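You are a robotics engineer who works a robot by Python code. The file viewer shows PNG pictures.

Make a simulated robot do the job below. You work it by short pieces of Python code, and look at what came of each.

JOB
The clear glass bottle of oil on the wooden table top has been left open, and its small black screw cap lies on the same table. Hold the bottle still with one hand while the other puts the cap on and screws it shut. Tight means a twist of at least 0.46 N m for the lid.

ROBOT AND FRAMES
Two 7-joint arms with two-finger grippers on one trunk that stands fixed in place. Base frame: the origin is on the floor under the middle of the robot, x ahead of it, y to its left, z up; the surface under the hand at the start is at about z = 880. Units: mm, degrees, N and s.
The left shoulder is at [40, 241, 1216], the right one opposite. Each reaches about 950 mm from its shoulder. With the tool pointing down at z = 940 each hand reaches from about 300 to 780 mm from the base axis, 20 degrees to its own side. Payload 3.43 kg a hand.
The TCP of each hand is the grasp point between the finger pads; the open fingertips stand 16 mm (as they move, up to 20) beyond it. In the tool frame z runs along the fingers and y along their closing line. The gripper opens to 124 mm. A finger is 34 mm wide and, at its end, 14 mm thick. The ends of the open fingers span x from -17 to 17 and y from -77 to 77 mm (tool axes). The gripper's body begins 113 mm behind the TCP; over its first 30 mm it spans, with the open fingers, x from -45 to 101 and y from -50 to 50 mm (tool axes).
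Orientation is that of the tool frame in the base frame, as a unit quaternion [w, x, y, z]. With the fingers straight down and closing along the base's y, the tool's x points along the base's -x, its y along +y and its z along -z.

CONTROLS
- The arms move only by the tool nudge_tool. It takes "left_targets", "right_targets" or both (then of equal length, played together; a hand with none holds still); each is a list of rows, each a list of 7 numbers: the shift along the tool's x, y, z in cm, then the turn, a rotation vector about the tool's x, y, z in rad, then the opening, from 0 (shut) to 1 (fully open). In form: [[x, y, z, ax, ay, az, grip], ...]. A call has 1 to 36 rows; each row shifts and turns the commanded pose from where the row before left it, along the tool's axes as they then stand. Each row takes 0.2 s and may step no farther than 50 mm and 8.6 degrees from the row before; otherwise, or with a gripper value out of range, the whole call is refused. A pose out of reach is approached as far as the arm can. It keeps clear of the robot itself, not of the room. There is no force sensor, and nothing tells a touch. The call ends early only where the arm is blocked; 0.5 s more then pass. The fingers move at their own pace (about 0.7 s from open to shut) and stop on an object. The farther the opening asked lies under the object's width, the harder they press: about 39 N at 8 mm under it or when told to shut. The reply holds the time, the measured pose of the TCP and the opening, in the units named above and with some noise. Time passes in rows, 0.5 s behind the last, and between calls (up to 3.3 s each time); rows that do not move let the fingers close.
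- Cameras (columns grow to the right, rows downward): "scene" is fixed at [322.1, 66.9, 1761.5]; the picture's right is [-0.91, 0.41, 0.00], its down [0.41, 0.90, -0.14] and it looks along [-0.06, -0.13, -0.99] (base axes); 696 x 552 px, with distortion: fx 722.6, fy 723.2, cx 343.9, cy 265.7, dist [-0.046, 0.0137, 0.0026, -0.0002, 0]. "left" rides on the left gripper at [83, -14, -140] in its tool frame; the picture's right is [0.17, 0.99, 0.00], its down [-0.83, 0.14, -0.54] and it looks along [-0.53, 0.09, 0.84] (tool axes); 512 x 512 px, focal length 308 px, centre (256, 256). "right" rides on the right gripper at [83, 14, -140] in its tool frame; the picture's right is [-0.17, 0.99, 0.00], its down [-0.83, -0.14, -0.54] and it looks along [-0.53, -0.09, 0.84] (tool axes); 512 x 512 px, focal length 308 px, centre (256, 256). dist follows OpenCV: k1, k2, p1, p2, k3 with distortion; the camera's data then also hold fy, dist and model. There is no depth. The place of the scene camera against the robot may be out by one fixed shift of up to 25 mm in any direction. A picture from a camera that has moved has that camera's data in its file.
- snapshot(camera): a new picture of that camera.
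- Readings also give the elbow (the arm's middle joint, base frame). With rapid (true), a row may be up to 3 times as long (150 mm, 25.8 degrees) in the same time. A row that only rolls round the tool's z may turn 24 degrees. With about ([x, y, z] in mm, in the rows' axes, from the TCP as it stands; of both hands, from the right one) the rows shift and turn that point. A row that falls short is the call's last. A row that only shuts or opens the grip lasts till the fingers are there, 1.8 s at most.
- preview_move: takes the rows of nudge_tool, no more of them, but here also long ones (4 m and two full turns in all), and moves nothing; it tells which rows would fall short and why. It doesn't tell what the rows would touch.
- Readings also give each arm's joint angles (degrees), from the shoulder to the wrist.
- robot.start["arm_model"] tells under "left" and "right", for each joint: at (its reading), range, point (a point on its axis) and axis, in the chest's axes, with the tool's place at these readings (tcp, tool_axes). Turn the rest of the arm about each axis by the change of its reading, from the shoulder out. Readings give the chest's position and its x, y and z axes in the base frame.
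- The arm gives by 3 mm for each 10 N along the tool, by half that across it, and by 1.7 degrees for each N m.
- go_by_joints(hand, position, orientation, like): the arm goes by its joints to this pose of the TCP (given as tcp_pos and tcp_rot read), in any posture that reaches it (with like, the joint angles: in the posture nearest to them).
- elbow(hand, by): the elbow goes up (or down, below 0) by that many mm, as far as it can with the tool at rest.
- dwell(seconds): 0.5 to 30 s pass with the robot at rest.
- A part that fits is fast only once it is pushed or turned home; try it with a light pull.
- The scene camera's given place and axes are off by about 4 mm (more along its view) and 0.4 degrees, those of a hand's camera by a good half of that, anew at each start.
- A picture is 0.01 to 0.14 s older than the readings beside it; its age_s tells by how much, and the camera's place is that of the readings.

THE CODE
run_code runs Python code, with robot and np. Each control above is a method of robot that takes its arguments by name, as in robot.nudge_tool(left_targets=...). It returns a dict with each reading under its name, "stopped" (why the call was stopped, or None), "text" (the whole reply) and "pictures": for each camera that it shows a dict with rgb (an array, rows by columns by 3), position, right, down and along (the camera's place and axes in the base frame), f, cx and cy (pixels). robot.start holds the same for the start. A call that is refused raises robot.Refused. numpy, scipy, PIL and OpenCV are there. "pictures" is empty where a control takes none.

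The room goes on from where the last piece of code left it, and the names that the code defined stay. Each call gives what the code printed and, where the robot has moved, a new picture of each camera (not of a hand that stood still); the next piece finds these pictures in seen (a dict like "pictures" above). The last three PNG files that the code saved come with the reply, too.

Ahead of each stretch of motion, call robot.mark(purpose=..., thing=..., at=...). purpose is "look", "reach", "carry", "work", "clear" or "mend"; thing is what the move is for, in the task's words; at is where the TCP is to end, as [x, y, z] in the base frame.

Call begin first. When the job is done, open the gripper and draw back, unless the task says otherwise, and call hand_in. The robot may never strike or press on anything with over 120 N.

Request:
begin()

```text
The code runs in /workdir/runs/start0.
clock: 0.0
left_tcp_pos: [316.8, 119.6, 1263.9]
left_tcp_rot: [0.0, 0.0, 1.0, 0.001]
left_opening: 123.7
left_joint angles: [126.7, 36.8, -78.5, 116.5, -95.3, 131.3, -139.6]
left_elbow: [287.1, 436.4, 1406.8]
right_tcp_pos: [319.3, -118.1, 1226.3]
right_tcp_rot: [0.0, 0.0, 1.0, 0.0]
right_opening: 124.0
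right_joint angles: [117.9, 36.8, -73.3, 121.4, -100.5, 131.9, -135.2]
right_elbow: [310.2, -434.6, 1369.6]
chest position: [0.6, 0.1, 1215.4]
chest axes: [[1.0, 0.0, 0.0], [0.0, 1.0, 0.0], [0.0, 0.0, 1.0]]
at 0 s; pictures: scene, right, left
```

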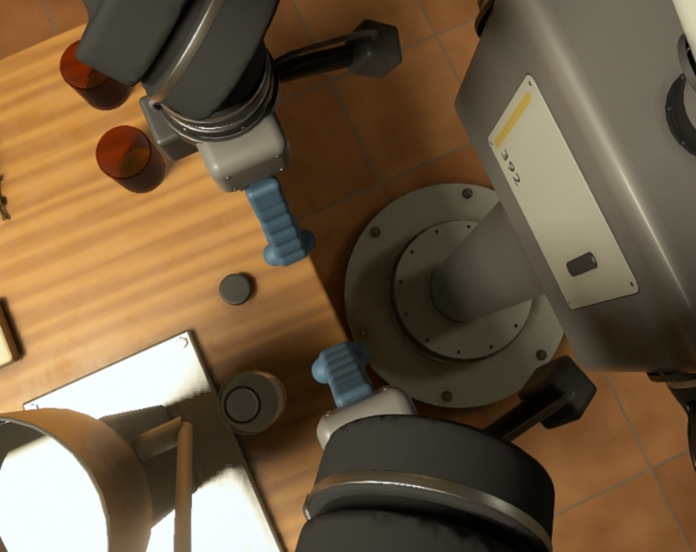

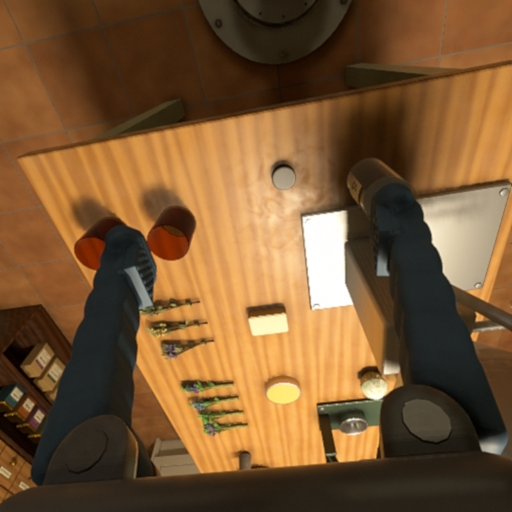

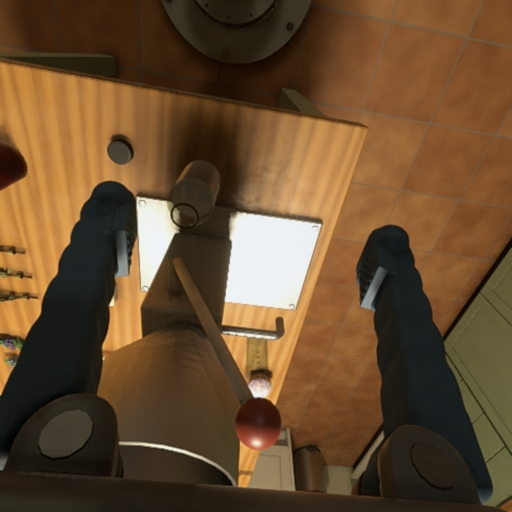

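```python
from PIL import Image
import cv2, os
print(os.getcwd())
S=robot.start
print(S.keys())
print(S['text'])
for k,p in S['pictures'].items():
    print(k,{a:(b if a!='rgb' else b.shape) for a,b in p.items()})
print(S['arm_model'])
def crop(p,box,scale,name):
    im=Image.fromarray(p['rgb']).crop(box)
    im=im.resize((im.width*scale,im.height*scale),Image.BICUBIC); im.save(name)
P0=S['pictures']
crop(P0['scene'],(170,240,350,480),5,'s.png')
crop(P0['left'],(80,110,260,270),6,'l.png')
crop(P0['right'],(250,130,440,290),6,'r.png')
```

```text
/workdir/runs/start0
dict_keys(['stopped', 'text', 'clock', 'left_tcp_pos', 'left_tcp_rot', 'left_opening', 'left_joint angles', 'left_elbow', 'right_tcp_pos', 'right_tcp_rot', 'right_opening', 'right_joint angles', 'right_elbow', 'chest position', 'chest axes', 'pictures', 'arm_model'])
clock: 0.0
left_tcp_pos: [316.8, 119.6, 1263.9]
left_tcp_rot: [0.0, 0.0, 1.0, 0.001]
left_opening: 123.7
left_joint angles: [126.7, 36.8, -78.5, 116.5, -95.3, 131.3, -139.6]
left_elbow: [287.1, 436.4, 1406.8]
right_tcp_pos: [319.3, -118.1, 1226.3]
right_tcp_rot: [0.0, 0.0, 1.0, 0.0]
right_opening: 124.0
right_joint angles: [117.9, 36.8, -73.3, 121.4, -100.5, 131.9, -135.2]
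right_elbow: [310.2, -434.6, 1369.6]
chest position: [0.6, 0.1, 1215.4]
chest axes: [[1.0, 0.0, 0.0], [0.0, 1.0, 0.0], [0.0, 0.0, 1.0]]
scene {'position': array([ 322.1,   66.9, 1761.5]), 'right': array([-0.9121,  0.41  ,  0.    ]), 'down': array([ 0.406 ,  0.9031, -0.1395]), 'along': array([-0.0572, -0.1272, -0.9902]), 'f': 722.6, 'cx': 343.9, 'cy': 265.7, 'fy': 723.2, 'dist': array([-0.046 ,  0.0137,  0.0026, -0.0002,  0.    ]), 'model': 'radial', 'age_s': 0.063, 'rgb': (552, 696, 3)}
right {'position': array([ 236.3, -106.8, 1366.5]), 'right': array([0.1649, 0.9863, 0.0013]), 'down': array([ 0.8314, -0.1398,  0.5378]), 'along': array([ 0.5306, -0.0876, -0.8431]), 'f': 308.3, 'cx': 256.0, 'cy': 256.0, 'age_s': 0.023, 'rgb': (512, 512, 3)}
left {'position': array([ 236.3,  104.5, 1403.2]), 'right': array([-1.654e-01,  9.863e-01,  3.000e-04]), 'down': array([0.8306, 0.1392, 0.5392]), 'along': array([ 0.5318,  0.0894, -0.8421]), 'f': 308.3, 'cx': 256.0, 'cy': 256.0, 'age_s': 0.031, 'rgb': (512, 512, 3)}
{'left': {'at': [126.73, 36.84, -78.48, 116.45, -95.26, 131.29, -139.57], 'range': [[-66.0, 170.0], [-23.0, 147.0], [-147.0, 147.0], [2.0, 144.0], [-164.0, 164.0], [-164.0, 164.0], [-172.0, 172.0]], 'point': [[40.0, 168.3, 0.0], [40.0, 241.2, 0.0], [110.5, 307.1, 52.6], [285.9, 436.4, 191.3], [311.8, 339.1, 237.8], [318.4, 119.8, 293.2], [318.4, 119.8, 238.2]], 'axis': [[0.0, -1.0, 0.0], [-0.598, 0.0, 0.8015], [-0.6414, -0.5996, -0.4786], [0.6819, -0.1598, -0.7138], [-0.029, 0.9692, -0.2447], [0.5615, 0.6592, 0.5002], [-0.0001, 0.0, 1.0]], 'slides': [False, False, False, False, False, False, False], 'tcp': [318.4, 119.8, 48.2], 'tool_axes': [[-1.0, 0.0, -0.0001], [0.0, 1.0, 0.0], [0.0001, 0.0, -1.0]]}, 'right': {'at': [117.94, 36.82, -73.35, 121.42, -100.52, 131.86, -135.25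], 'range': [[-66.0, 170.0], [-23.0, 147.0], [-147.0, 147.0], [2.0, 144.0], [-164.0, 164.0], [-164.0, 164.0], [-172.0, 172.0]], 'point': [[40.0, -168.4, 0.0], [40.0, -241.3, 0.0], [117.7, -307.1, 41.2], [310.7, -436.8, 153.7], [330.3, -337.3, 198.8], [318.8, -118.6, 255.4], [318.8, -118.6, 200.4]], 'axis': [[0.0, -1.0, 0.0], [0.4685, 0.0, -0.8834], [0.7072, -0.5993, 0.3751], [-0.6006, -0.2294, 0.7659], [-0.0504, 0.9669, 0.2501], [-0.6097, 0.6149, -0.5002], [0.0, -0.0002, -1.0]], 'slides': [False, False, False, False, False, False, False], 'tcp': [318.8, -118.6, 10.4], 'tool_axes': [[-1.0, 0.0, 0.0], [0.0, 1.0, -0.0002], [0.0, -0.0002, -1.0]]}}
at 0 s; pictures: s.png, l.png, r.png
```

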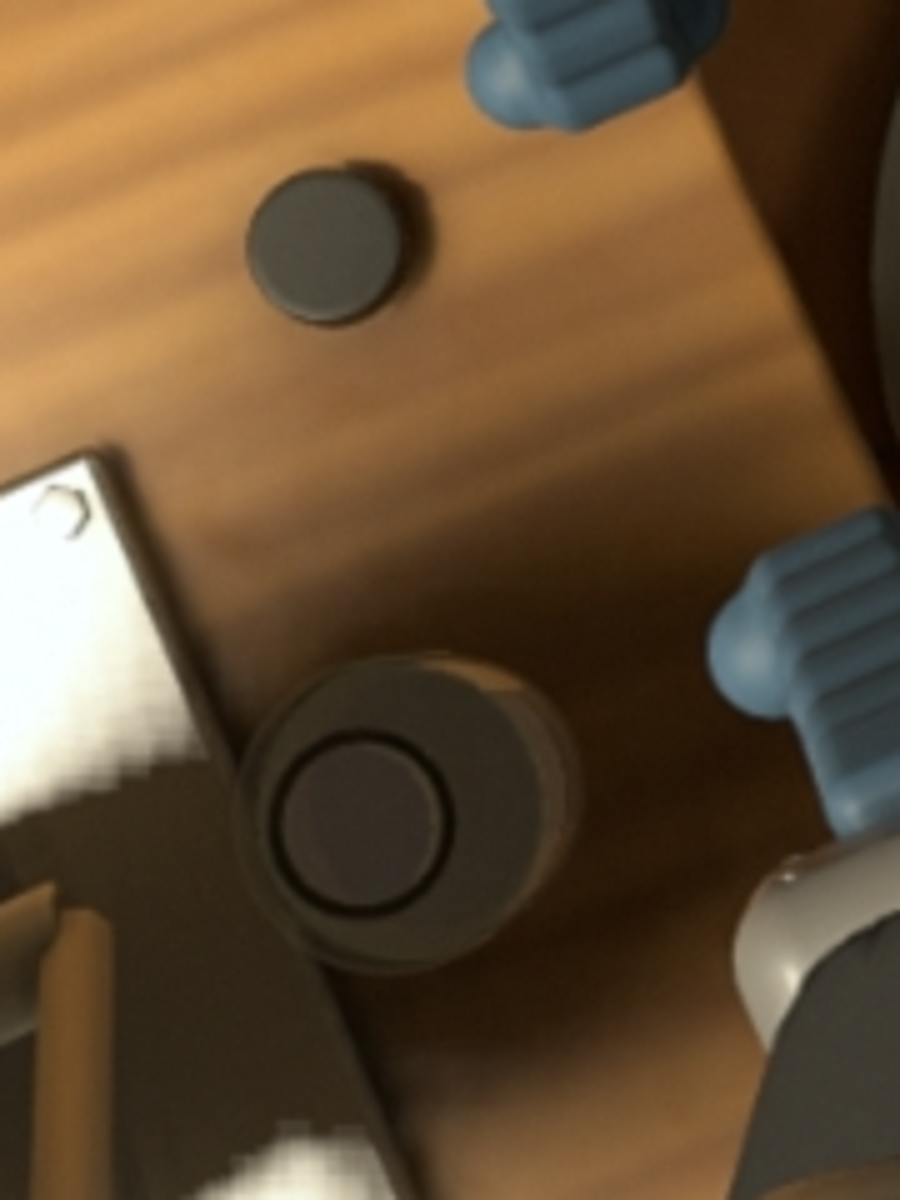

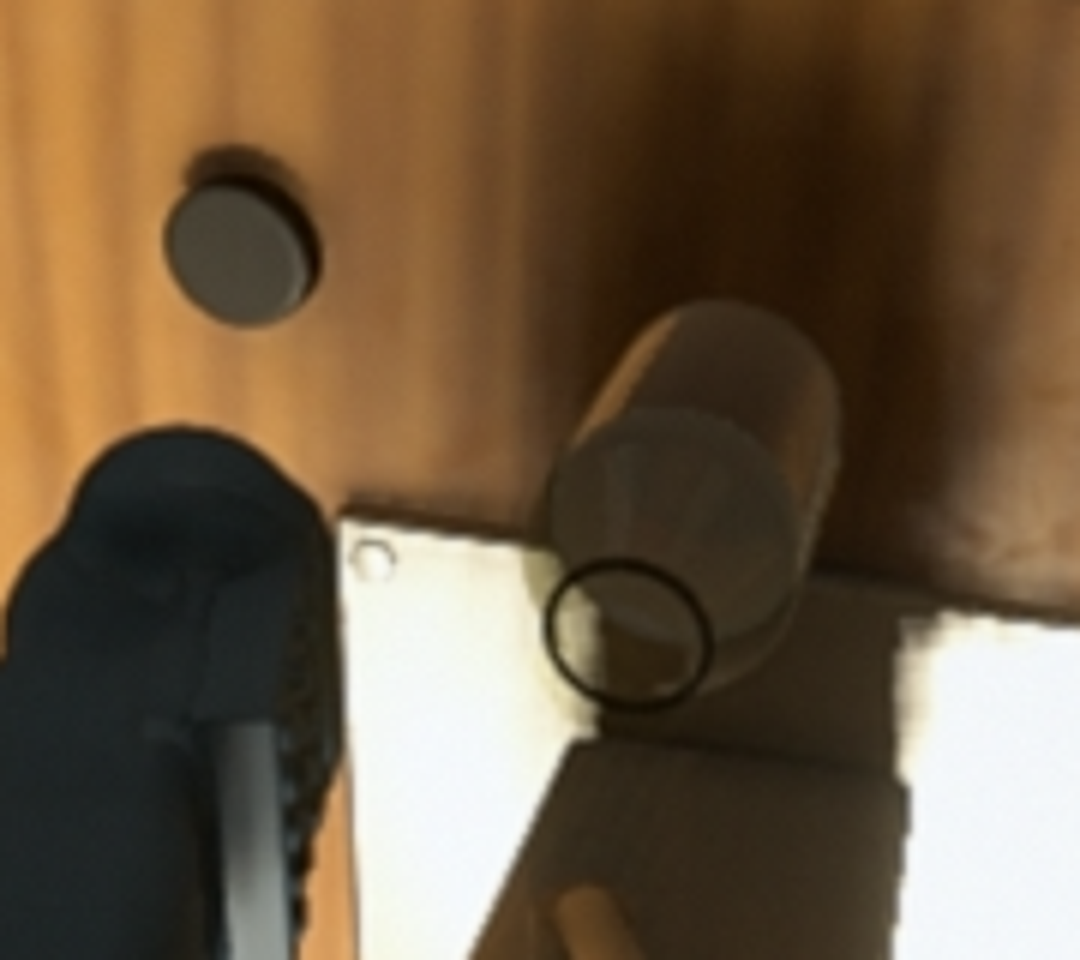

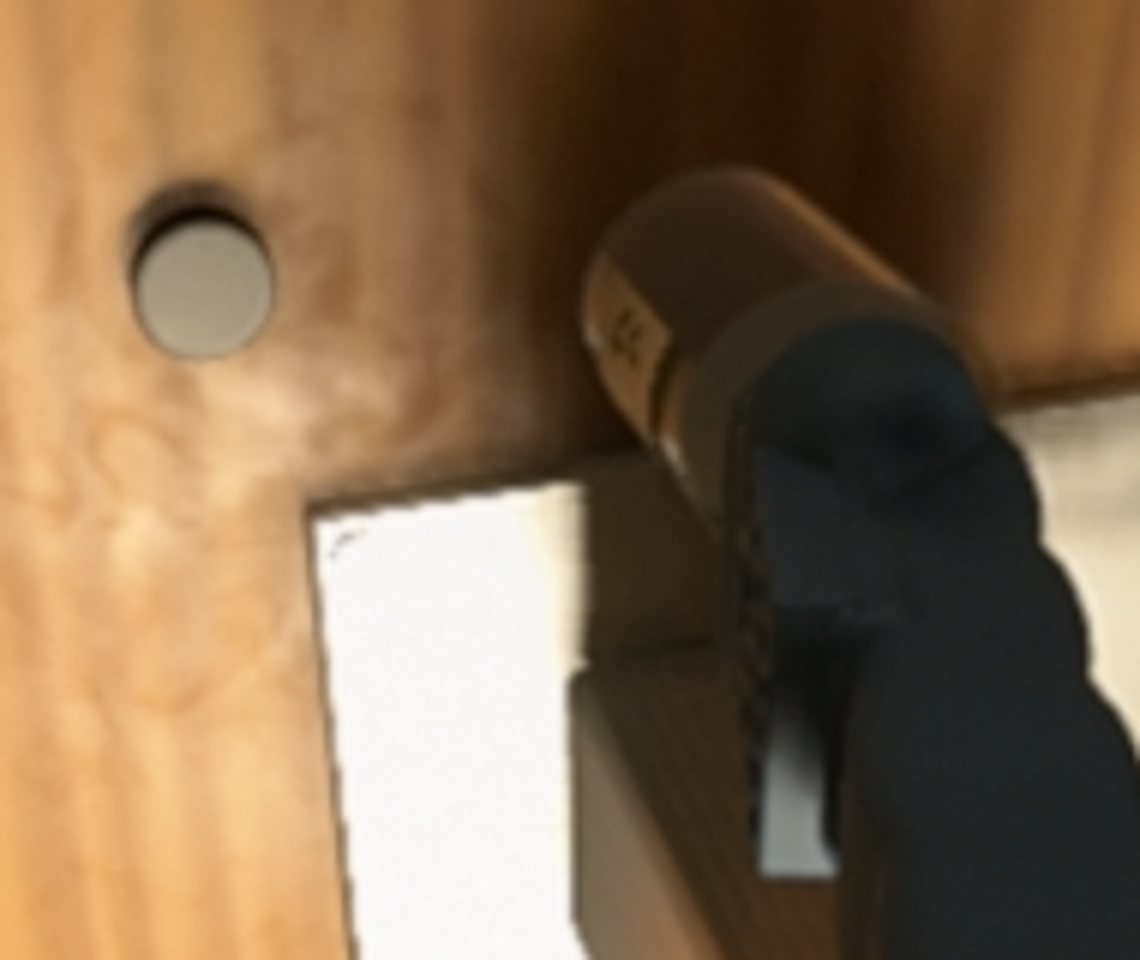

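```python
def ray(p,uv):
    u,v=uv
    fx=p['f']; fy=p.get('fy',fx)
    if 'dist' in p:
        K=np.array([[fx,0,p['cx']],[0,fy,p['cy']],[0,0,1.]])
        x,y=cv2.undistortPoints(np.array([[[u,v]]],float),K,np.array(p['dist'],float))[0,0]
    else:
        x=(u-p['cx'])/fx; y=(v-p['cy'])/fy
    d=x*np.array(p['right'])+y*np.array(p['down'])+np.array(p['along'])
    return np.array(p['position'],float), d/np.linalg.norm(d)
def proj(p,X):
    X=np.atleast_2d(X)-np.array(p['position'])
    c=np.stack([X@np.array(p['right']),X@np.array(p['down']),X@np.array(p['along'])],1)
    fx=p['f']; fy=p.get('fy',fx)
    K=np.array([[fx,0,p['cx']],[0,fy,p['cy']],[0,0,1.]])
    uv,_=cv2.projectPoints(c,np.zeros(3),np.zeros(3),K,np.array(p.get('dist',np.zeros(5)),float))
    return uv[:,0]
def tri(obs):
    A=np.zeros((3,3));b=np.zeros(3)
    R=[ray(p,uv) for p,uv in obs]
    for o,d in R:
        M=np.eye(3)-np.outer(d,d);A+=M;b+=M@o
    X=np.linalg.solve(A,b)
    return X,[float(np.linalg.norm(np.cross(X-o,d))) for o,d in R]
def onz(p,uv,z):
    o,d=ray(p,uv); return o+d*(z-o[2])/d[2]
np.set_printoptions(precision=1,suppress=True)
sc,L,Rr=P0['scene'],P0['left'],P0['right']
print('cap LR',tri([(L,(119.5,152.2)),(Rr,(284,178.2))]))
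print('cap all',tri([(L,(119.5,152.2)),(Rr,(284,178.2)),(sc,(235,289))]))
print('plate corner LR',tri([(L,(80+340/6,110+519/6)),(Rr,(250+312/6,130+519/6))]))
print('bolt LR',tri([(L,(80+372/6,110+560/6)),(Rr,(250+352/6,130+550/6))]))
print('mouth',tri([(L,(184.7,215.8)),(sc,(242.6,404.8))]))
for z in (880,890,895,900):
    print(z,'cap',onz(sc,(235,289),z),onz(L,(119.5,152.2),z),onz(Rr,(284,178.2),z))
    print(z,'corner',onz(sc,(170+88/5,240+457/5),z),onz(L,(80+340/6,110+519/6),z),onz(Rr,(250+312/6,130+519/6),z))
for z in range(980,1100,20):
    print(z,'mouth',onz(sc,(242.6,404.8),z),onz(L,(184.7,215.8),z))
crop(sc,(0,0,696,552),2,'s.png')
crop(L,(0,0,512,512),2,'l.png')
crop(Rr,(0,0,512,512),2,'r.png')
```

```text
cap LR (array([396.1, -89.1, 900.5]), [0.050172736265256944, 0.05017273626515208])
cap all (array([400.6, -84.6, 891.4]), [7.796666731552546, 4.3066233890291805, 11.890733899222626])
plate corner LR (array([469.3, -66.8, 895. ]), [0.8510637276488205, 0.8510637276487089])
bolt LR (array([478.9, -56.8, 898.6]), [0.8924732423815191, 0.8924732423816423])
mouth (array([ 423.8,   50.6, 1040.7]), [9.357030642450278, 9.357030642450297])
880 cap [404.9 -74.9 880. ] [402.6 -96.9 880. ] [403.2 -88.3 880. ]
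880 corner [478.  -50.9 880. ] [477.1 -72.  880. ] [475.7 -65.5 880. ]
890 cap [404.  -73.3 890. ] [399.4 -93.1 890. ] [399.8 -88.7 890. ]
890 corner [476.2 -49.5 890. ] [472.5 -68.6 890. ] [470.8 -66.3 890. ]
895 cap [403.5 -72.5 895. ] [397.8 -91.2 895. ] [398.1 -88.9 895. ]
895 corner [475.3 -48.9 895. ] [470.2 -66.9 895. ] [468.3 -66.7 895. ]
900 cap [403.  -71.7 900. ] [396.2 -89.2 900. ] [396.3 -89.  900. ]
900 corner [474.5 -48.2 900. ] [467.9 -65.3 900. ] [465.9 -67.2 900. ]
980 mouth [436.6  58.5 980. ] [450.5  31.8 980. ]
1000 mouth [ 433.7   58.7 1000. ] [ 440.3   35.2 1000. ]
1020 mouth [ 430.7   58.9 1020. ] [ 430.2   38.6 1020. ]
1040 mouth [ 427.8   59.1 1040. ] [ 420.1   42.1 1040. ]
1060 mouth [ 424.9   59.4 1060. ] [ 410.    45.5 1060. ]
1080 mouth [ 421.9   59.6 1080. ] [ 399.9   48.9 1080. ]
at 0 s; pictures: s.png, l.png, r.png
```

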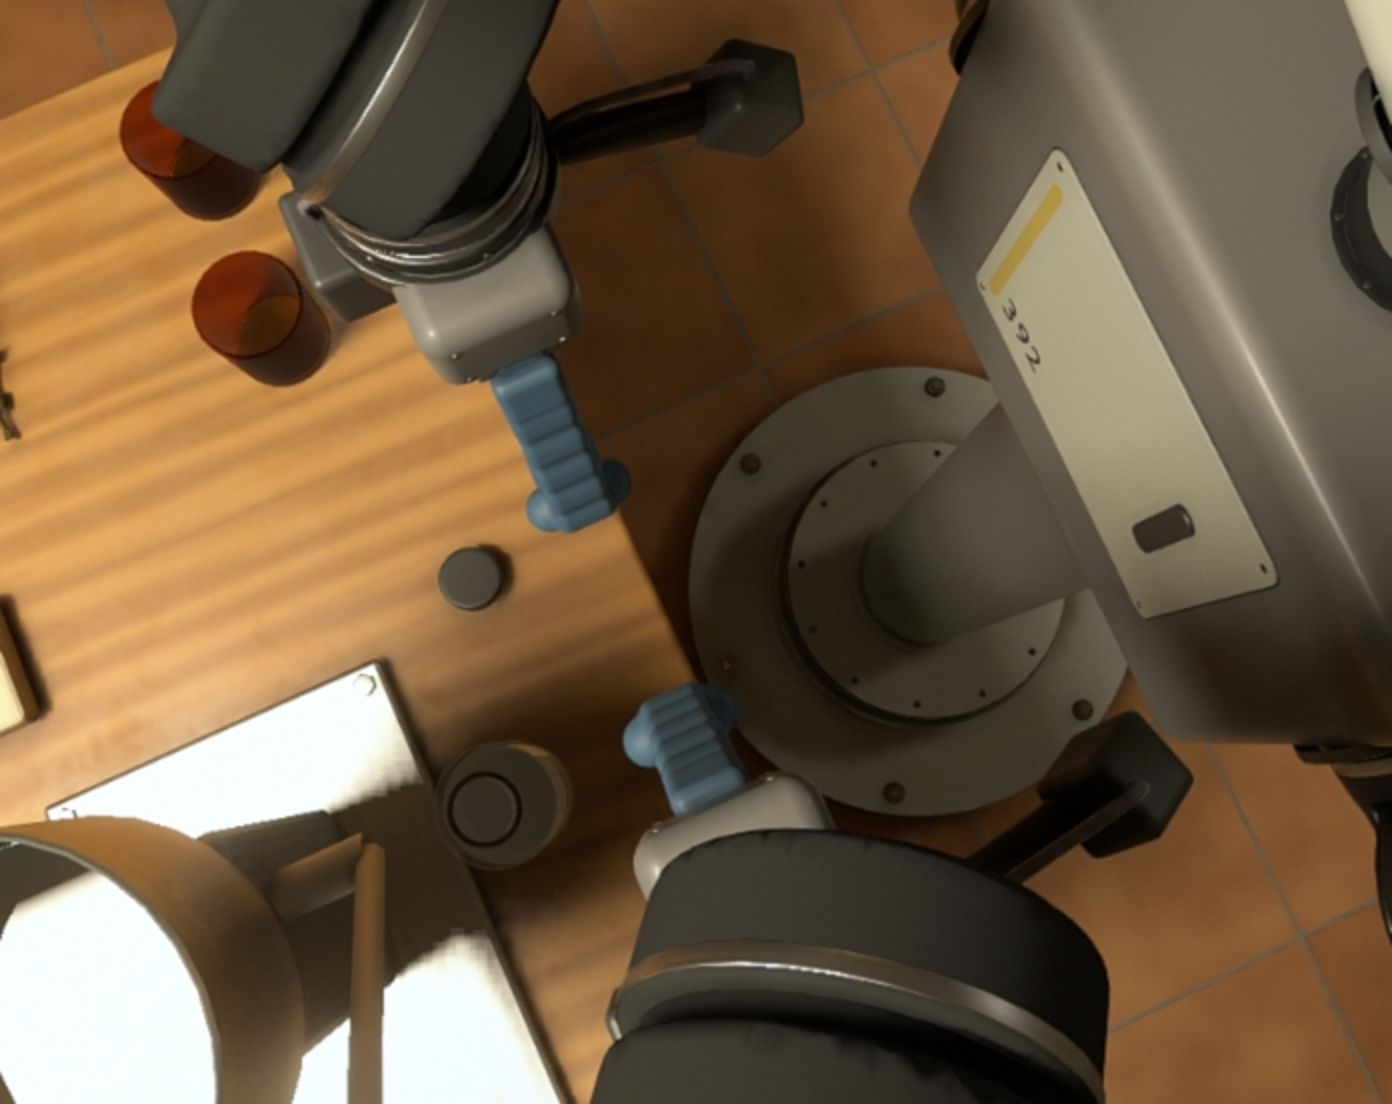

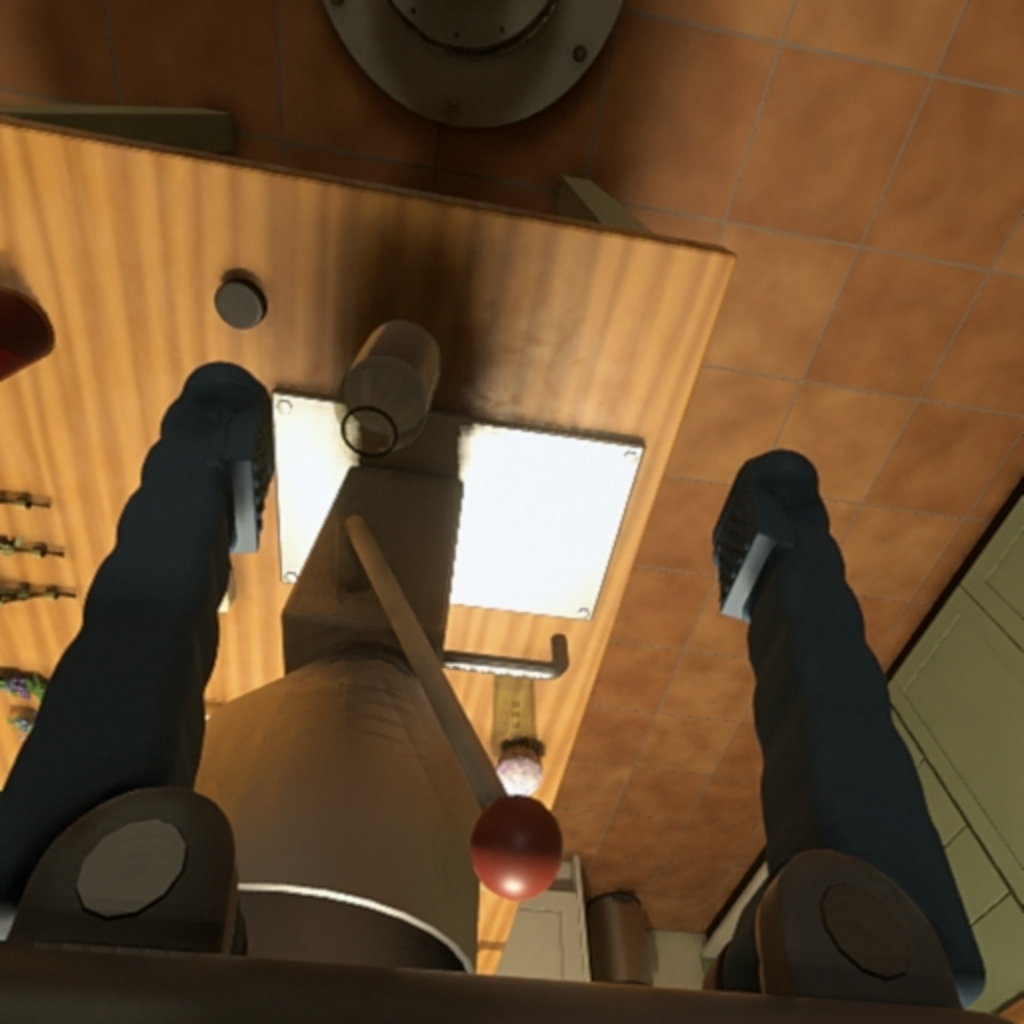

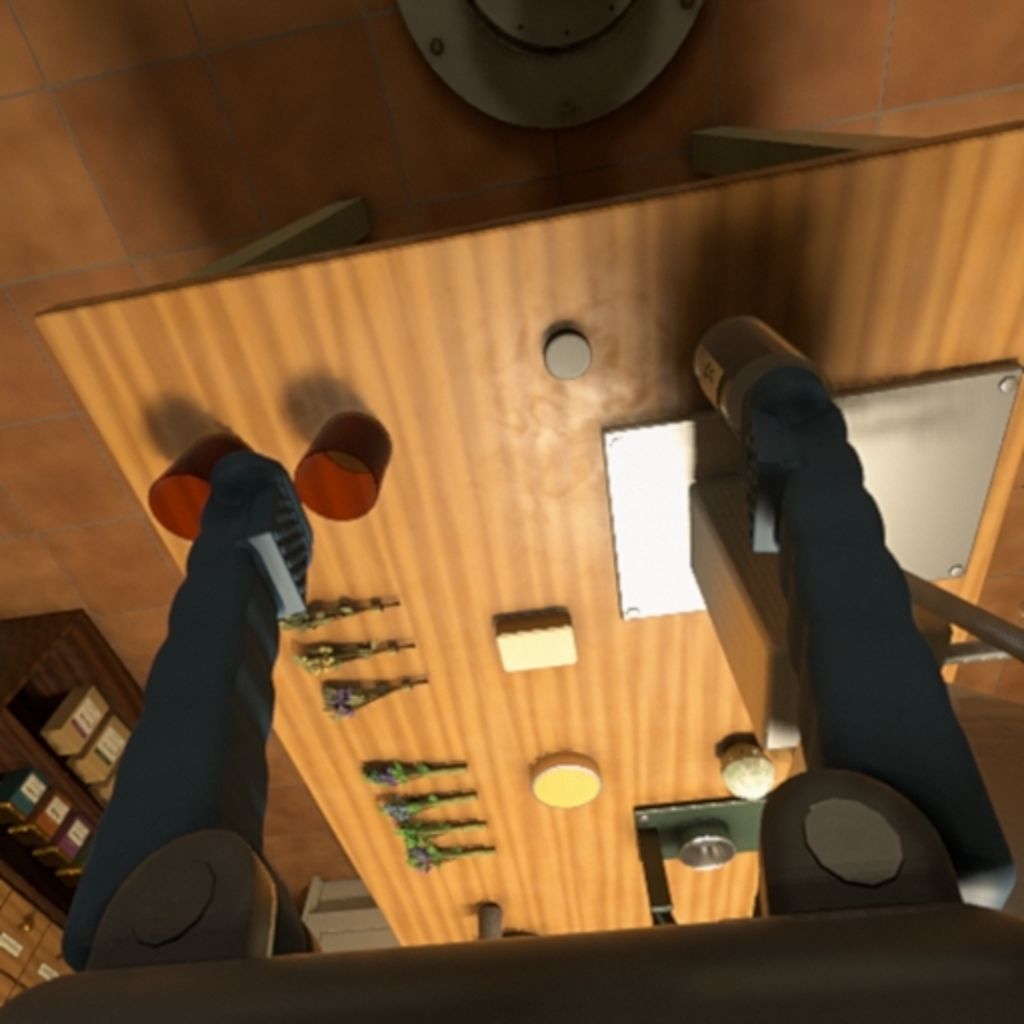

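```python
crop(sc,(0,320,260,552),5,'s.png')
crop(L,(90,180,340,500),4,'l.png')
crop(Rr,(290,160,512,420),4,'r.png')
```

```text
at 0 s; pictures: s.png, l.png, r.png
```

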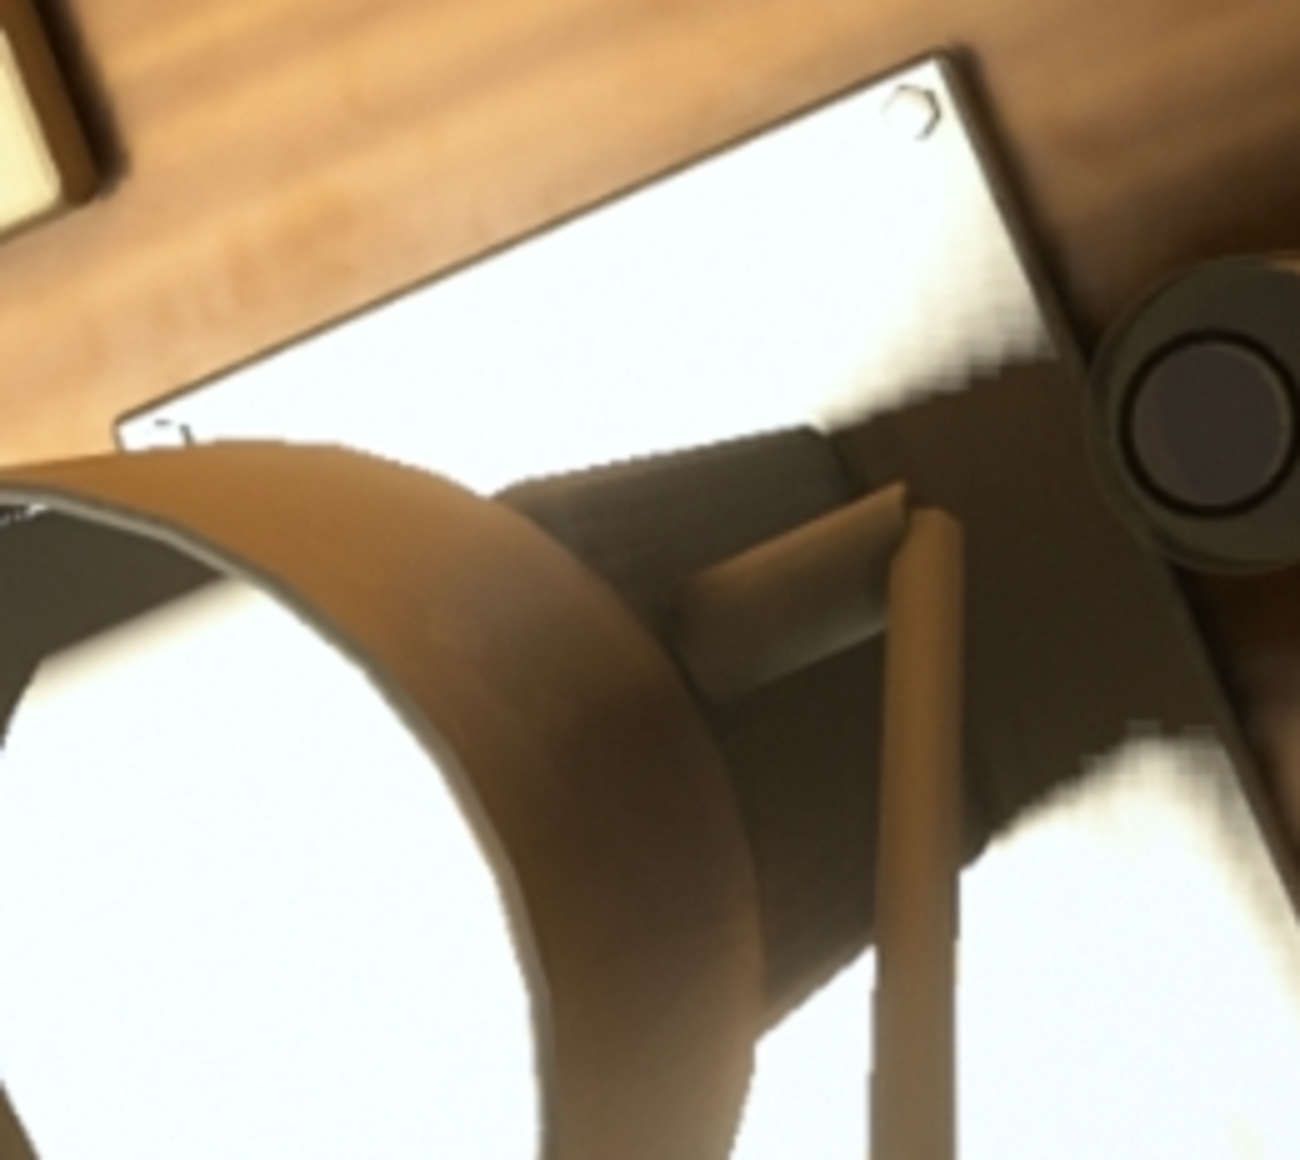

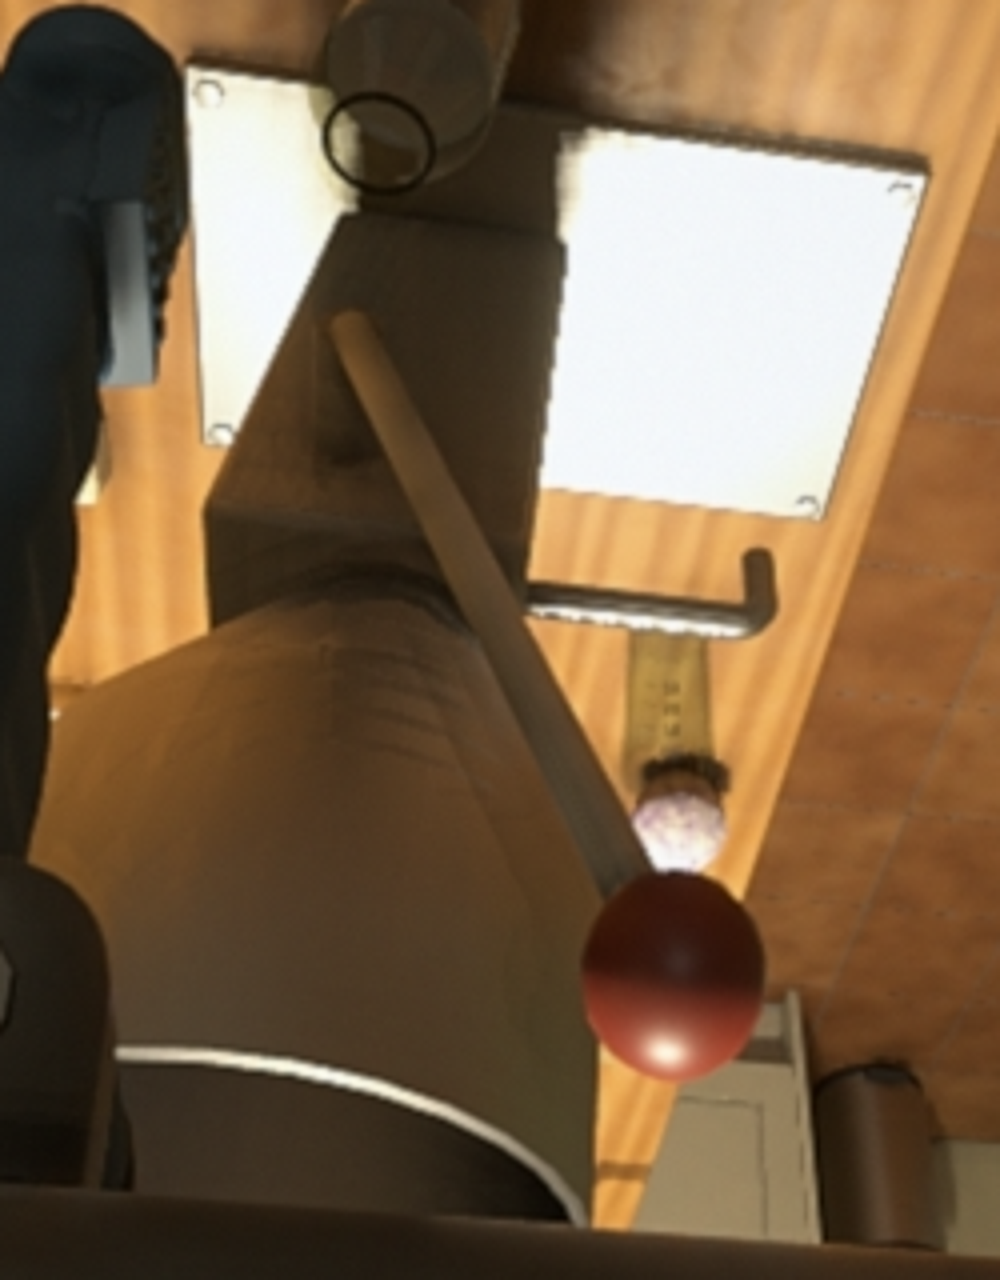

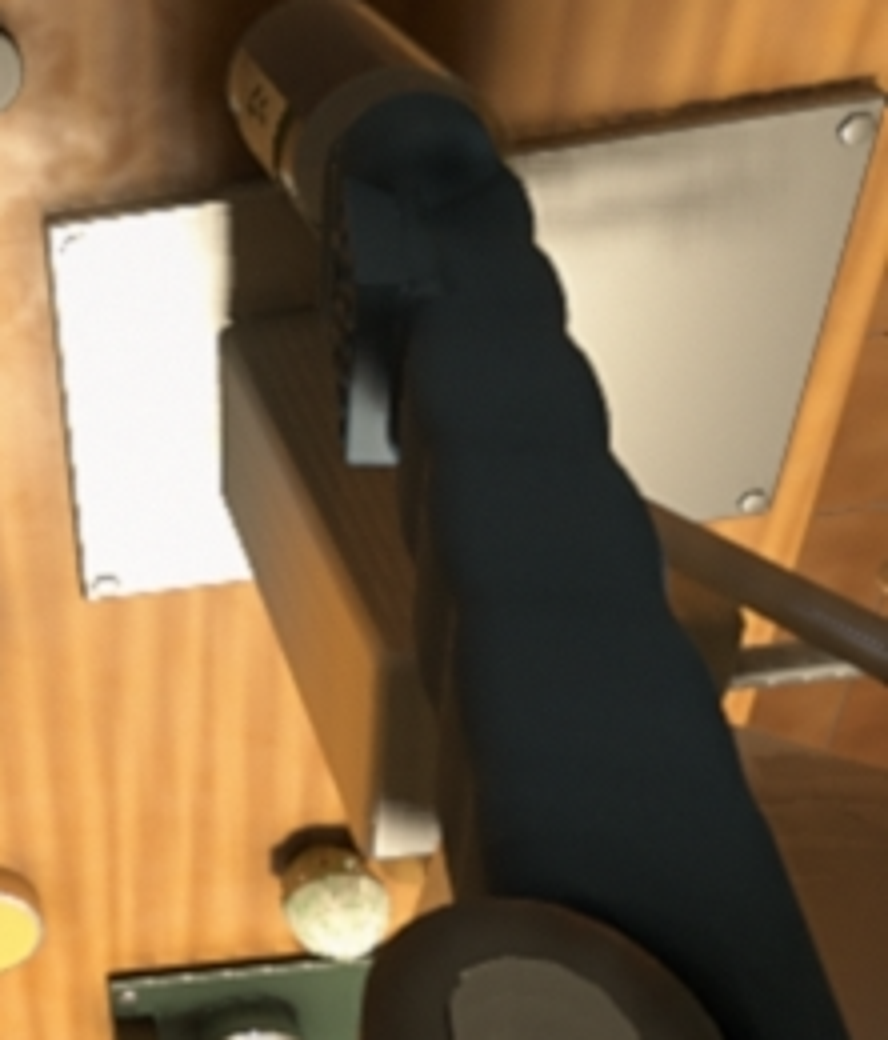

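```python
from scipy.optimize import least_squares
pts={'cap':((235,289),(119.5,152.2),(284,178.2)),
'B':((187.6,331.4),(136.75,196.75),(302.25,216)),
'C':((912/5,320+112/5),(90+208/4,180+95/4),(290+72/4,160+247/4)),
'D':((115/5,320+427/5),(90+205/4,180+443/4),(290+88/4,160+598/4)),
'E':(None,(90+930/4,180+172/4),(290+884/4,160+98/4)),
'F':(None,(90+823/4,180+520/4),(290+770/4,160+512/4)),
'cup':((247/2,303/2),None,(337/2,485/2)),
'mouth':((242.6,404.8),(184.7,215.8),None),
'lev0':((930/5,320+520/5),(90+350/4,180+322/4),None)}
for k,(a,b,c) in pts.items():
    if b and c: print(k,tri([(L,b),(Rr,c)]))
def shifted(p,s):
    q=dict(p); q['position']=np.array(p['position'])+s; return q
def res(s):
    q=shifted(sc,s); r=[]
    for k,(a,b,c) in pts.items():
        if a is None: continue
        obs=[(q,a)]+([(L,b)] if b else [])+([(Rr,c)] if c else [])
        X,e=tri(obs)
        for p,uv in obs: r+=list(proj(p,X)[0]-uv)
    return np.r_[r,s*0.03]
o=least_squares(res,np.zeros(3)); print(o.x,o.fun)
sh=o.x; scq=shifted(sc,sh)
for k,(a,b,c) in pts.items():
    obs=([(scq,a)] if a else [])+([(L,b)] if b else [])+([(Rr,c)] if c else [])
    print(k,tri(obs))
# lever: plane intersection
def plane(p,a,b):
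    o,d1=ray(p,a);_,d2=ray(p,b);n=np.cross(d1,d2);return n/np.linalg.norm(n),o
n,o=plane(scq,(927/5,320+560/5),(912/5,320+1150/5))
for uv in [(90+350/4,180+322/4),(90+470/4,180+570/4),(90+620/4,180+860/4),(90+673/4,180+975/4)]:
    oo,d=ray(L,uv); print('lever via scene',oo+d*((o-oo)@n)/(d@n))
n,o=plane(Rr,(290+660/4,160+530/4),(290+880/4,160+650/4))
for uv in [(90+350/4,180+322/4),(90+470/4,180+570/4),(90+620/4,180+860/4),(90+673/4,180+975/4)]:
    oo,d=ray(L,uv); print('lever via right',oo+d*((o-oo)@n)/(d@n))
```

```text
cap (array([396.1, -89.1, 900.5]), [0.050172736265256944, 0.05017273626515208])
B (array([468.8, -66.3, 895.6]), [1.444212076758677, 1.4442120767588658])
C (array([480.7, -57.7, 895.9]), [1.223353807928633, 1.2233538079285036])
D (array([679.4, -64.7, 897.2]), [1.3142926215951234, 1.3142926215951296])
E (array([469.7, 268.7, 889.1]), [0.6727723755444017, 0.6727723755443927])
F (array([682.9, 269. , 892.4]), [1.1859218534644567, 1.1859218534642397])
[ -5.7 -17.   -2.3] [ 0.2 -0.6  0.3  0.3  0.   0.1 -0.1 -0.4  0.3 -0.7  0.2  0.9 -0.7 -0.7
  0.3 -0.8  0.5  0.5  0.4 -0.   0.3 -0.4 -0.2  0.7  0.2  0.6 -0.4  0.1
  0.  -0.4  0.2  0.2  0.   1.4 -0.9 -0.4 -0.2 -0.5 -0.1]
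cap (array([396.8, -89. , 899.3]), [0.719045291722832, 0.6099462546430444, 0.15184790354971173])
B (array([469.1, -66.1, 895. ]), [0.5665952694452927, 1.464081920626056, 1.490168142721322])
C (array([480. , -57. , 896.8]), [1.2016913356378587, 1.5029750366734493, 1.2513918594167854])
D (array([681.5, -65. , 895.2]), [0.43848879669317503, 1.188060508909593, 1.5903829624009616])
E (array([469.7, 268.7, 889.1]), [0.6727723755444017, 0.6727723755443927])
F (array([682.9, 269. , 892.4]), [1.1859218534644567, 1.1859218534642397])
cup (array([ 447.2, -277.8,  958. ]), [0.6541189219013666, 0.6541189219014498])
mouth (array([ 422.2,   41.8, 1036.2]), [0.3910640124886625, 0.3910640124887081])
lev0 (array([ 475. ,   38.1, 1062.7]), [1.2800679777087582, 1.280067977708726])
lever via scene [ 476.2   39.1 1061.7]
lever via scene [ 475.3   92.9 1167.8]
lever via scene [ 475.9  135.2 1245.8]
lever via scene [ 475.3  146.4 1269.7]
lever via right [ 472.5   40.1 1066.9]
lever via right [ 475.6   92.9 1167.5]
lever via right [ 480.7  135.8 1242.7]
lever via right [ 480.5  147.3 1266.8]
at 0 s; pictures: none, as the robot has not moved
```

```python
def circ(c,r,n=360):
    t=np.linspace(0,2*np.pi,n,endpoint=False)
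    return np.stack([c[0]+r*np.cos(t),c[1]+r*np.sin(t),np.full(n,c[2])],1)
def fitcirc(obs,x0,fixz=None):
    def f(x):
        z=x[2] if fixz is None else fixz
        r=[]
        for p,uvs in obs:
            for uv in uvs:
                X=onz(p,uv,z); dist=np.linalg.norm(X-p['position'])
                r.append((np.hypot(X[0]-x[0],X[1]-x[1])-x[3])*p['f']/dist)
        if fixz is not None: r.append(x[2]-fixz)
        return r
    o=least_squares(f,x0); return o.x,np.sqrt(np.mean(o.fun**2))
rs=[(2,320+490/5),(120/5,320+520/5),(240/5,320+580/5),(360/5,320+675/5),(440/5,320+770/5),(510/5,320+890/5),(545/5,320+1020/5),(545/5,320+1150/5)]
rl=[(90+120/4,180+1052/4),(90+300/4,180+1068/4),(90+470/4,180+1125/4),(90+540/4,180+1170/4),(90+580/4,180+1215/4)]
print('hopper rim',fitcirc([(scq,rs),(L,rl)],[580,45,1300,90]))
lo=[(200/5,320+443/5),(330/5,320+445/5),(490/5,320+497/5),(600/5,320+580/5),(710/5,320+720/5),(757/5,320+880/5),(760/5,320+1000/5),(735/5,320+1150/5)]
for z in (1180,1200,1230,1260,1280):
    print('hopper low',fitcirc([(scq,lo)],[580,45,z,90],fixz=z))
print('box top corner',tri([(L,(90+207/4,180+510/4)),(Rr,(290+382/4,160+660/4))]))
print('box bottom corner',tri([(L,(90+345/4,180+213/4)),(Rr,(290+228/4,160+325/4))]))
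o,d=ray(L,(90+673/4,180+975/4)); print('ball r',90/4/308*np.linalg.norm(np.array([477,146,1269])-o))
def enh(p,box,scale,name,gamma=0.6):
    a=p['rgb'][box[1]:box[3],box[0]:box[2]].astype(float)/255
    a=a**gamma; a=(a-a.min())/(np.percentile(a,99)-a.min())
    im=Image.fromarray((np.clip(a,0,1)*255).astype(np.uint8)); im=im.resize((im.width*scale,im.height*scale),Image.BICUBIC); im.save(name)
enh(sc,(210,360,300,445),11,'s.png')
enh(L,(160,150,230,240),11,'l.png')
enh(Rr,(335,150,425,230),11,'r.png')
```

```text
hopper rim (array([ 574.4,   60.3, 1283.7,   82. ]), np.float64(0.8265586216958513))
hopper low (array([ 574.6,   59.9, 1180. ,   82.9]), np.float64(0.32751125484771554))
hopper low (array([ 565.7,   59.5, 1200. ,   80.1]), np.float64(0.3275112548477294))
hopper low (array([ 552.3,   59. , 1230. ,   75.8]), np.float64(0.327511254847724))
hopper low (array([ 539. ,   58.5, 1260. ,   71.5]), np.float64(0.32751125484770544))
hopper low (array([ 530. ,   58.1, 1280. ,   68.6]), np.float64(0.32751125484772114))
box top corner (array([ 529.8,    2.9, 1099.1]), [1.713646801874023, 1.7136468018739652])
box bottom corner (array([525.1,   5.2, 904.2]), [1.3844729667294893, 1.384472966729477])
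ball r 20.35888199011887
at 0 s; pictures: s.png, l.png, r.png
```

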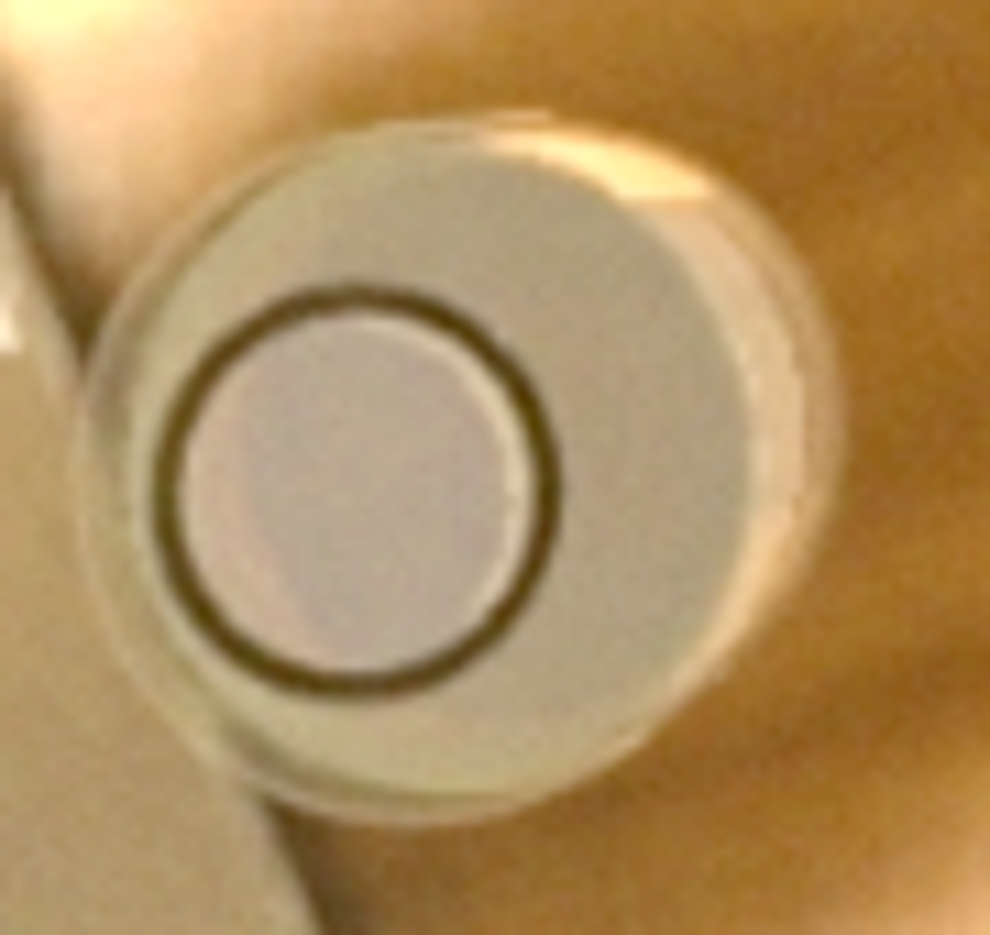

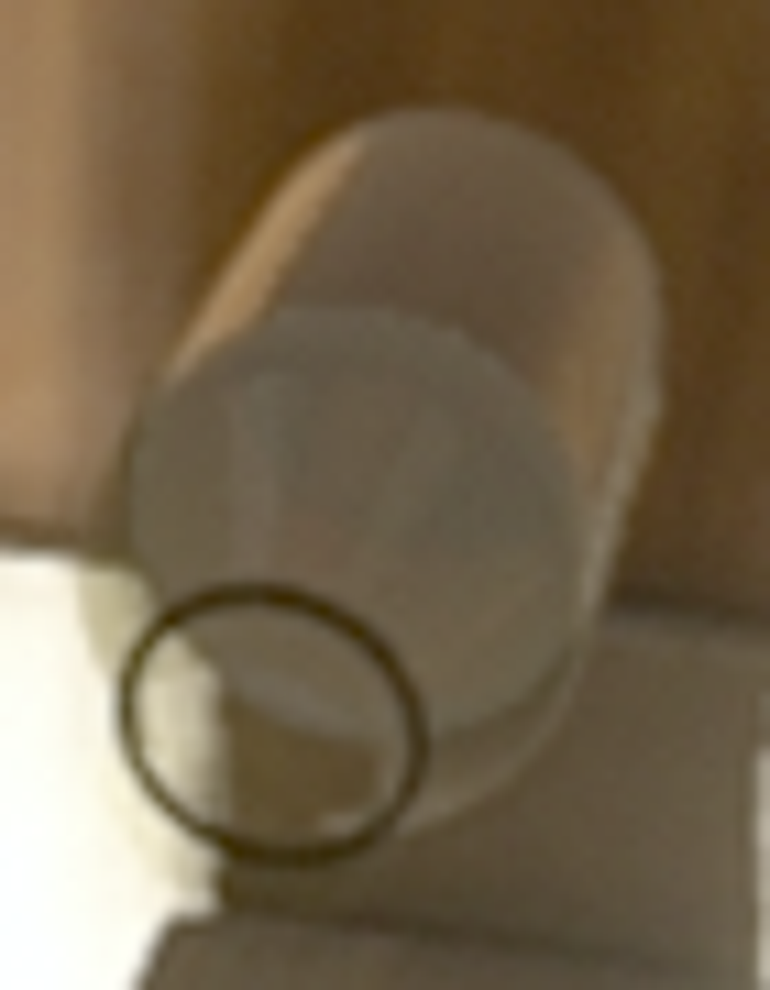

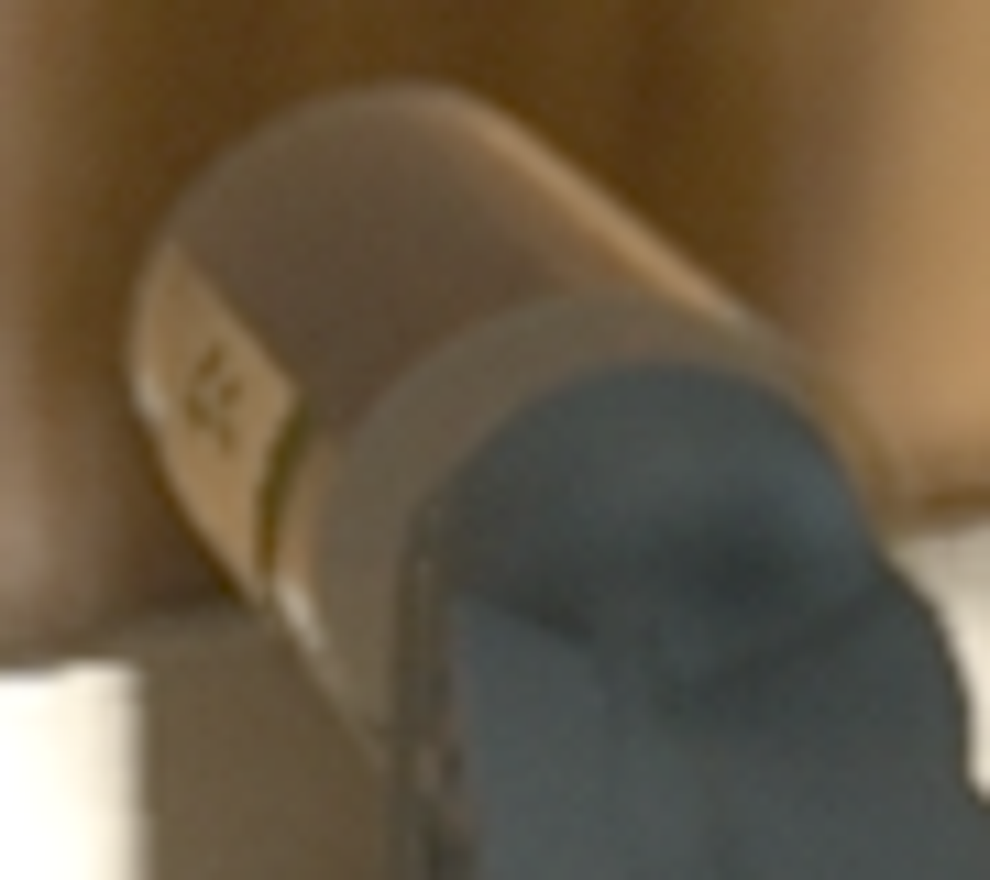

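```python
tcpR=np.array(S['right_tcp_pos']); tcpL=np.array(S['left_tcp_pos'])
print('cam in scene', proj(scq,Rr['position'])*2, proj(scq,L['position'])*2)
for z in (1350,1366,1385):
    print(z,[ (onz(scq,np.array(uv)/2,z)-tcpR)[:2] for uv in [(735,40),(797,55),(803,120),(762,155),(700,145)]])
for z in (1388,1403,1420):
    print(z,[ (onz(scq,np.array(uv)/2,z)-tcpL)[:2] for uv in [(1135,712),(1192,778),(1170,835),(1095,858),(1040,795)]])
for z in (1350,1380,1410):
    print('box',z,[ (onz(scq,np.array(uv)/2,z)-tcpR)[:2] for uv in [(282,198),(305,275),(345,320),(395,300)]])
    print('palm',z,[ (onz(scq,np.array(uv)/2,z)-tcpR)[:2] for uv in [(395,290),(450,380),(580,325),(550,230)]])
    print('finger',z,[ (onz(scq,np.array(uv)/2,z)-tcpR)[:2] for uv in [(527,510),(565,532),(630,480)]])
# bottle
def sp(u,v): return (210+u/11-0.5,360+v/11-0.5)
def lp(u,v): return (160+u/11-0.5,150+v/11-0.5)
def rp(u,v): return (335+u/11-0.5,150+v/11-0.5)
print('ring outer',fitcirc([(scq,[sp(152,490),sp(355,283),sp(562,490),sp(355,703),sp(210,345),sp(503,640)]),(L,[lp(118,705),lp(260,585),lp(430,740),lp(290,870)])],[422,42,1036,18]))
print('oil top',fitcirc([(scq,[sp(130,480),sp(440,150),sp(755,460),sp(450,795),sp(660,235),sp(215,690)]),(L,[lp(130,490),lp(340,305),lp(585,550),lp(390,740),lp(520,390)]),(Rr,[rp(325,540),rp(400,385),rp(620,295)])],[422,42,980,30]))
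print('bottom',fitcirc([(scq,[sp(845,430),sp(790,265),sp(800,580)]),(L,[lp(445,103),lp(600,175),lp(665,310),lp(330,145)]),(Rr,[rp(125,350),rp(200,185),rp(400,78)])],[422,42,885,30]))
for z in (995,1005,1015):
  print('shoulder',fitcirc([(scq,[sp(75,480),sp(140,690),sp(400,828),sp(170,230)]),(L,[lp(78,590),lp(110,680),lp(440,820),lp(560,720)])],[422,42,z,30],fixz=z))
print('table edge',[onz(L,np.array(uv)/2,883) for uv in [(0,122),(400,193),(735,255)]],[onz(Rr,np.array(uv)/2,883) for uv in [(36,317),(600,210)]],[onz(scq,np.array(uv)/2,883) for uv in [(620,515),(697,680)]])
print('table corner',tri([(L,(735/2,255/2)),(L,(735/2,255.1/2))]) if 0 else '')
enh(sc,(210,265,265,312),16,'s.png')
enh(L,(98,128,142,170),18,'l.png')
enh(Rr,(262,154,306,196),18,'r.png')
```

```text
cam in scene [[718.5 116.6]] [[1080.2  805.2]]
1350 [array([-101.1,  -15.7]), array([-116.2,   -3.6]), array([-109. ,   16.1]), array([-93.2,  21.1]), array([-77.6,  10.7])]
1366 [array([-97.3,  -8.5]), array([-111.8,    3.1]), array([-104.9,   22. ]), array([-89.6,  26.9]), array([-74.7,  16.8])]
1385 [array([-92.7,   0. ]), array([-106.5,   11.1]), array([-100. ,   29.1]), array([-85.5,  33.7]), array([-71.2,  24.1])]
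1388 [array([-107.2,  -28. ]), array([-113.1,   -7. ]), array([-101.5,    3.4]), array([-81.6,   0.6]), array([-75.7, -19.3])]
1403 [array([-102.9,  -29.7]), array([-108.5,   -9.6]), array([-97.4,   0.4]), array([-78.3,  -2.3]), array([-72.7, -21.3])]
1420 [array([-98. , -31.6]), array([-103.4,  -12.4]), array([-92.8,  -2.9]), array([-74.6,  -5.5]), array([-69.2, -23.6])]
box 1350 [array([ 42.5, -25.6]), array([45.1, -0.5]), array([39.5, 17.1]), array([23.8, 17.6])]
palm 1350 [array([22.6, 14.7]), array([18.3, 46.5]), array([-22.7,  46.9]), array([-26.2,  16.7])]
finger 1350 [array([13. , 90.9]), array([  5.6, 101.2]), array([-17.5,  95. ])]
box 1380 [array([ 39.2, -11.4]), array([41.6, 11.8]), array([36.4, 28.2]), array([21.8, 28.6])]
palm 1380 [array([20.7, 26. ]), array([16.8, 55.4]), array([-21.3,  55.8]), array([-24.5,  27.8])]
finger 1380 [array([11.8, 96.5]), array([  5. , 106.1]), array([-16.4, 100.4])]
box 1410 [array([35.9,  2.8]), array([38.1, 24.2]), array([33.3, 39.2]), array([19.9, 39.6])]
palm 1410 [array([18.9, 37.2]), array([15.2, 64.3]), array([-19.8,  64.7]), array([-22.8,  38.9])]
finger 1410 [array([ 10.7, 102.2]), array([  4.4, 111. ]), array([-15.3, 105.7])]
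ring outer (array([ 422.8,   41.2, 1035.5,   18.5]), np.float64(0.1448767525879835))
oil top (array([423.5,  41.4, 971.8,  30.7]), np.float64(0.6222572386299152))
bottom (array([422.8,  41.5, 883. ,  31.6]), np.float64(0.4992543497672323))
shoulder (array([422.5,  41.3, 995. ,  33.1]), np.float64(0.29209451922287766))
shoulder (array([ 421.8,   41.8, 1005. ,   31.6]), np.float64(0.6646341923152329))
shoulder (array([ 421.3,   42.3, 1015. ,   30.2]), np.float64(1.4107131597177882))
table edge [array([ 299.5, -254.9,  883. ]), array([297.6,  29.4, 883. ]), array([297.6, 293.8, 883. ])] [array([ 303.2, -490.5,  883. ]), array([300.5, -53.6, 883. ])] [array([299.6, -89. , 883. ]), array([297.8,  22.1, 883. ])]
table corner
at 0 s; pictures: s.png, l.png, r.png
```

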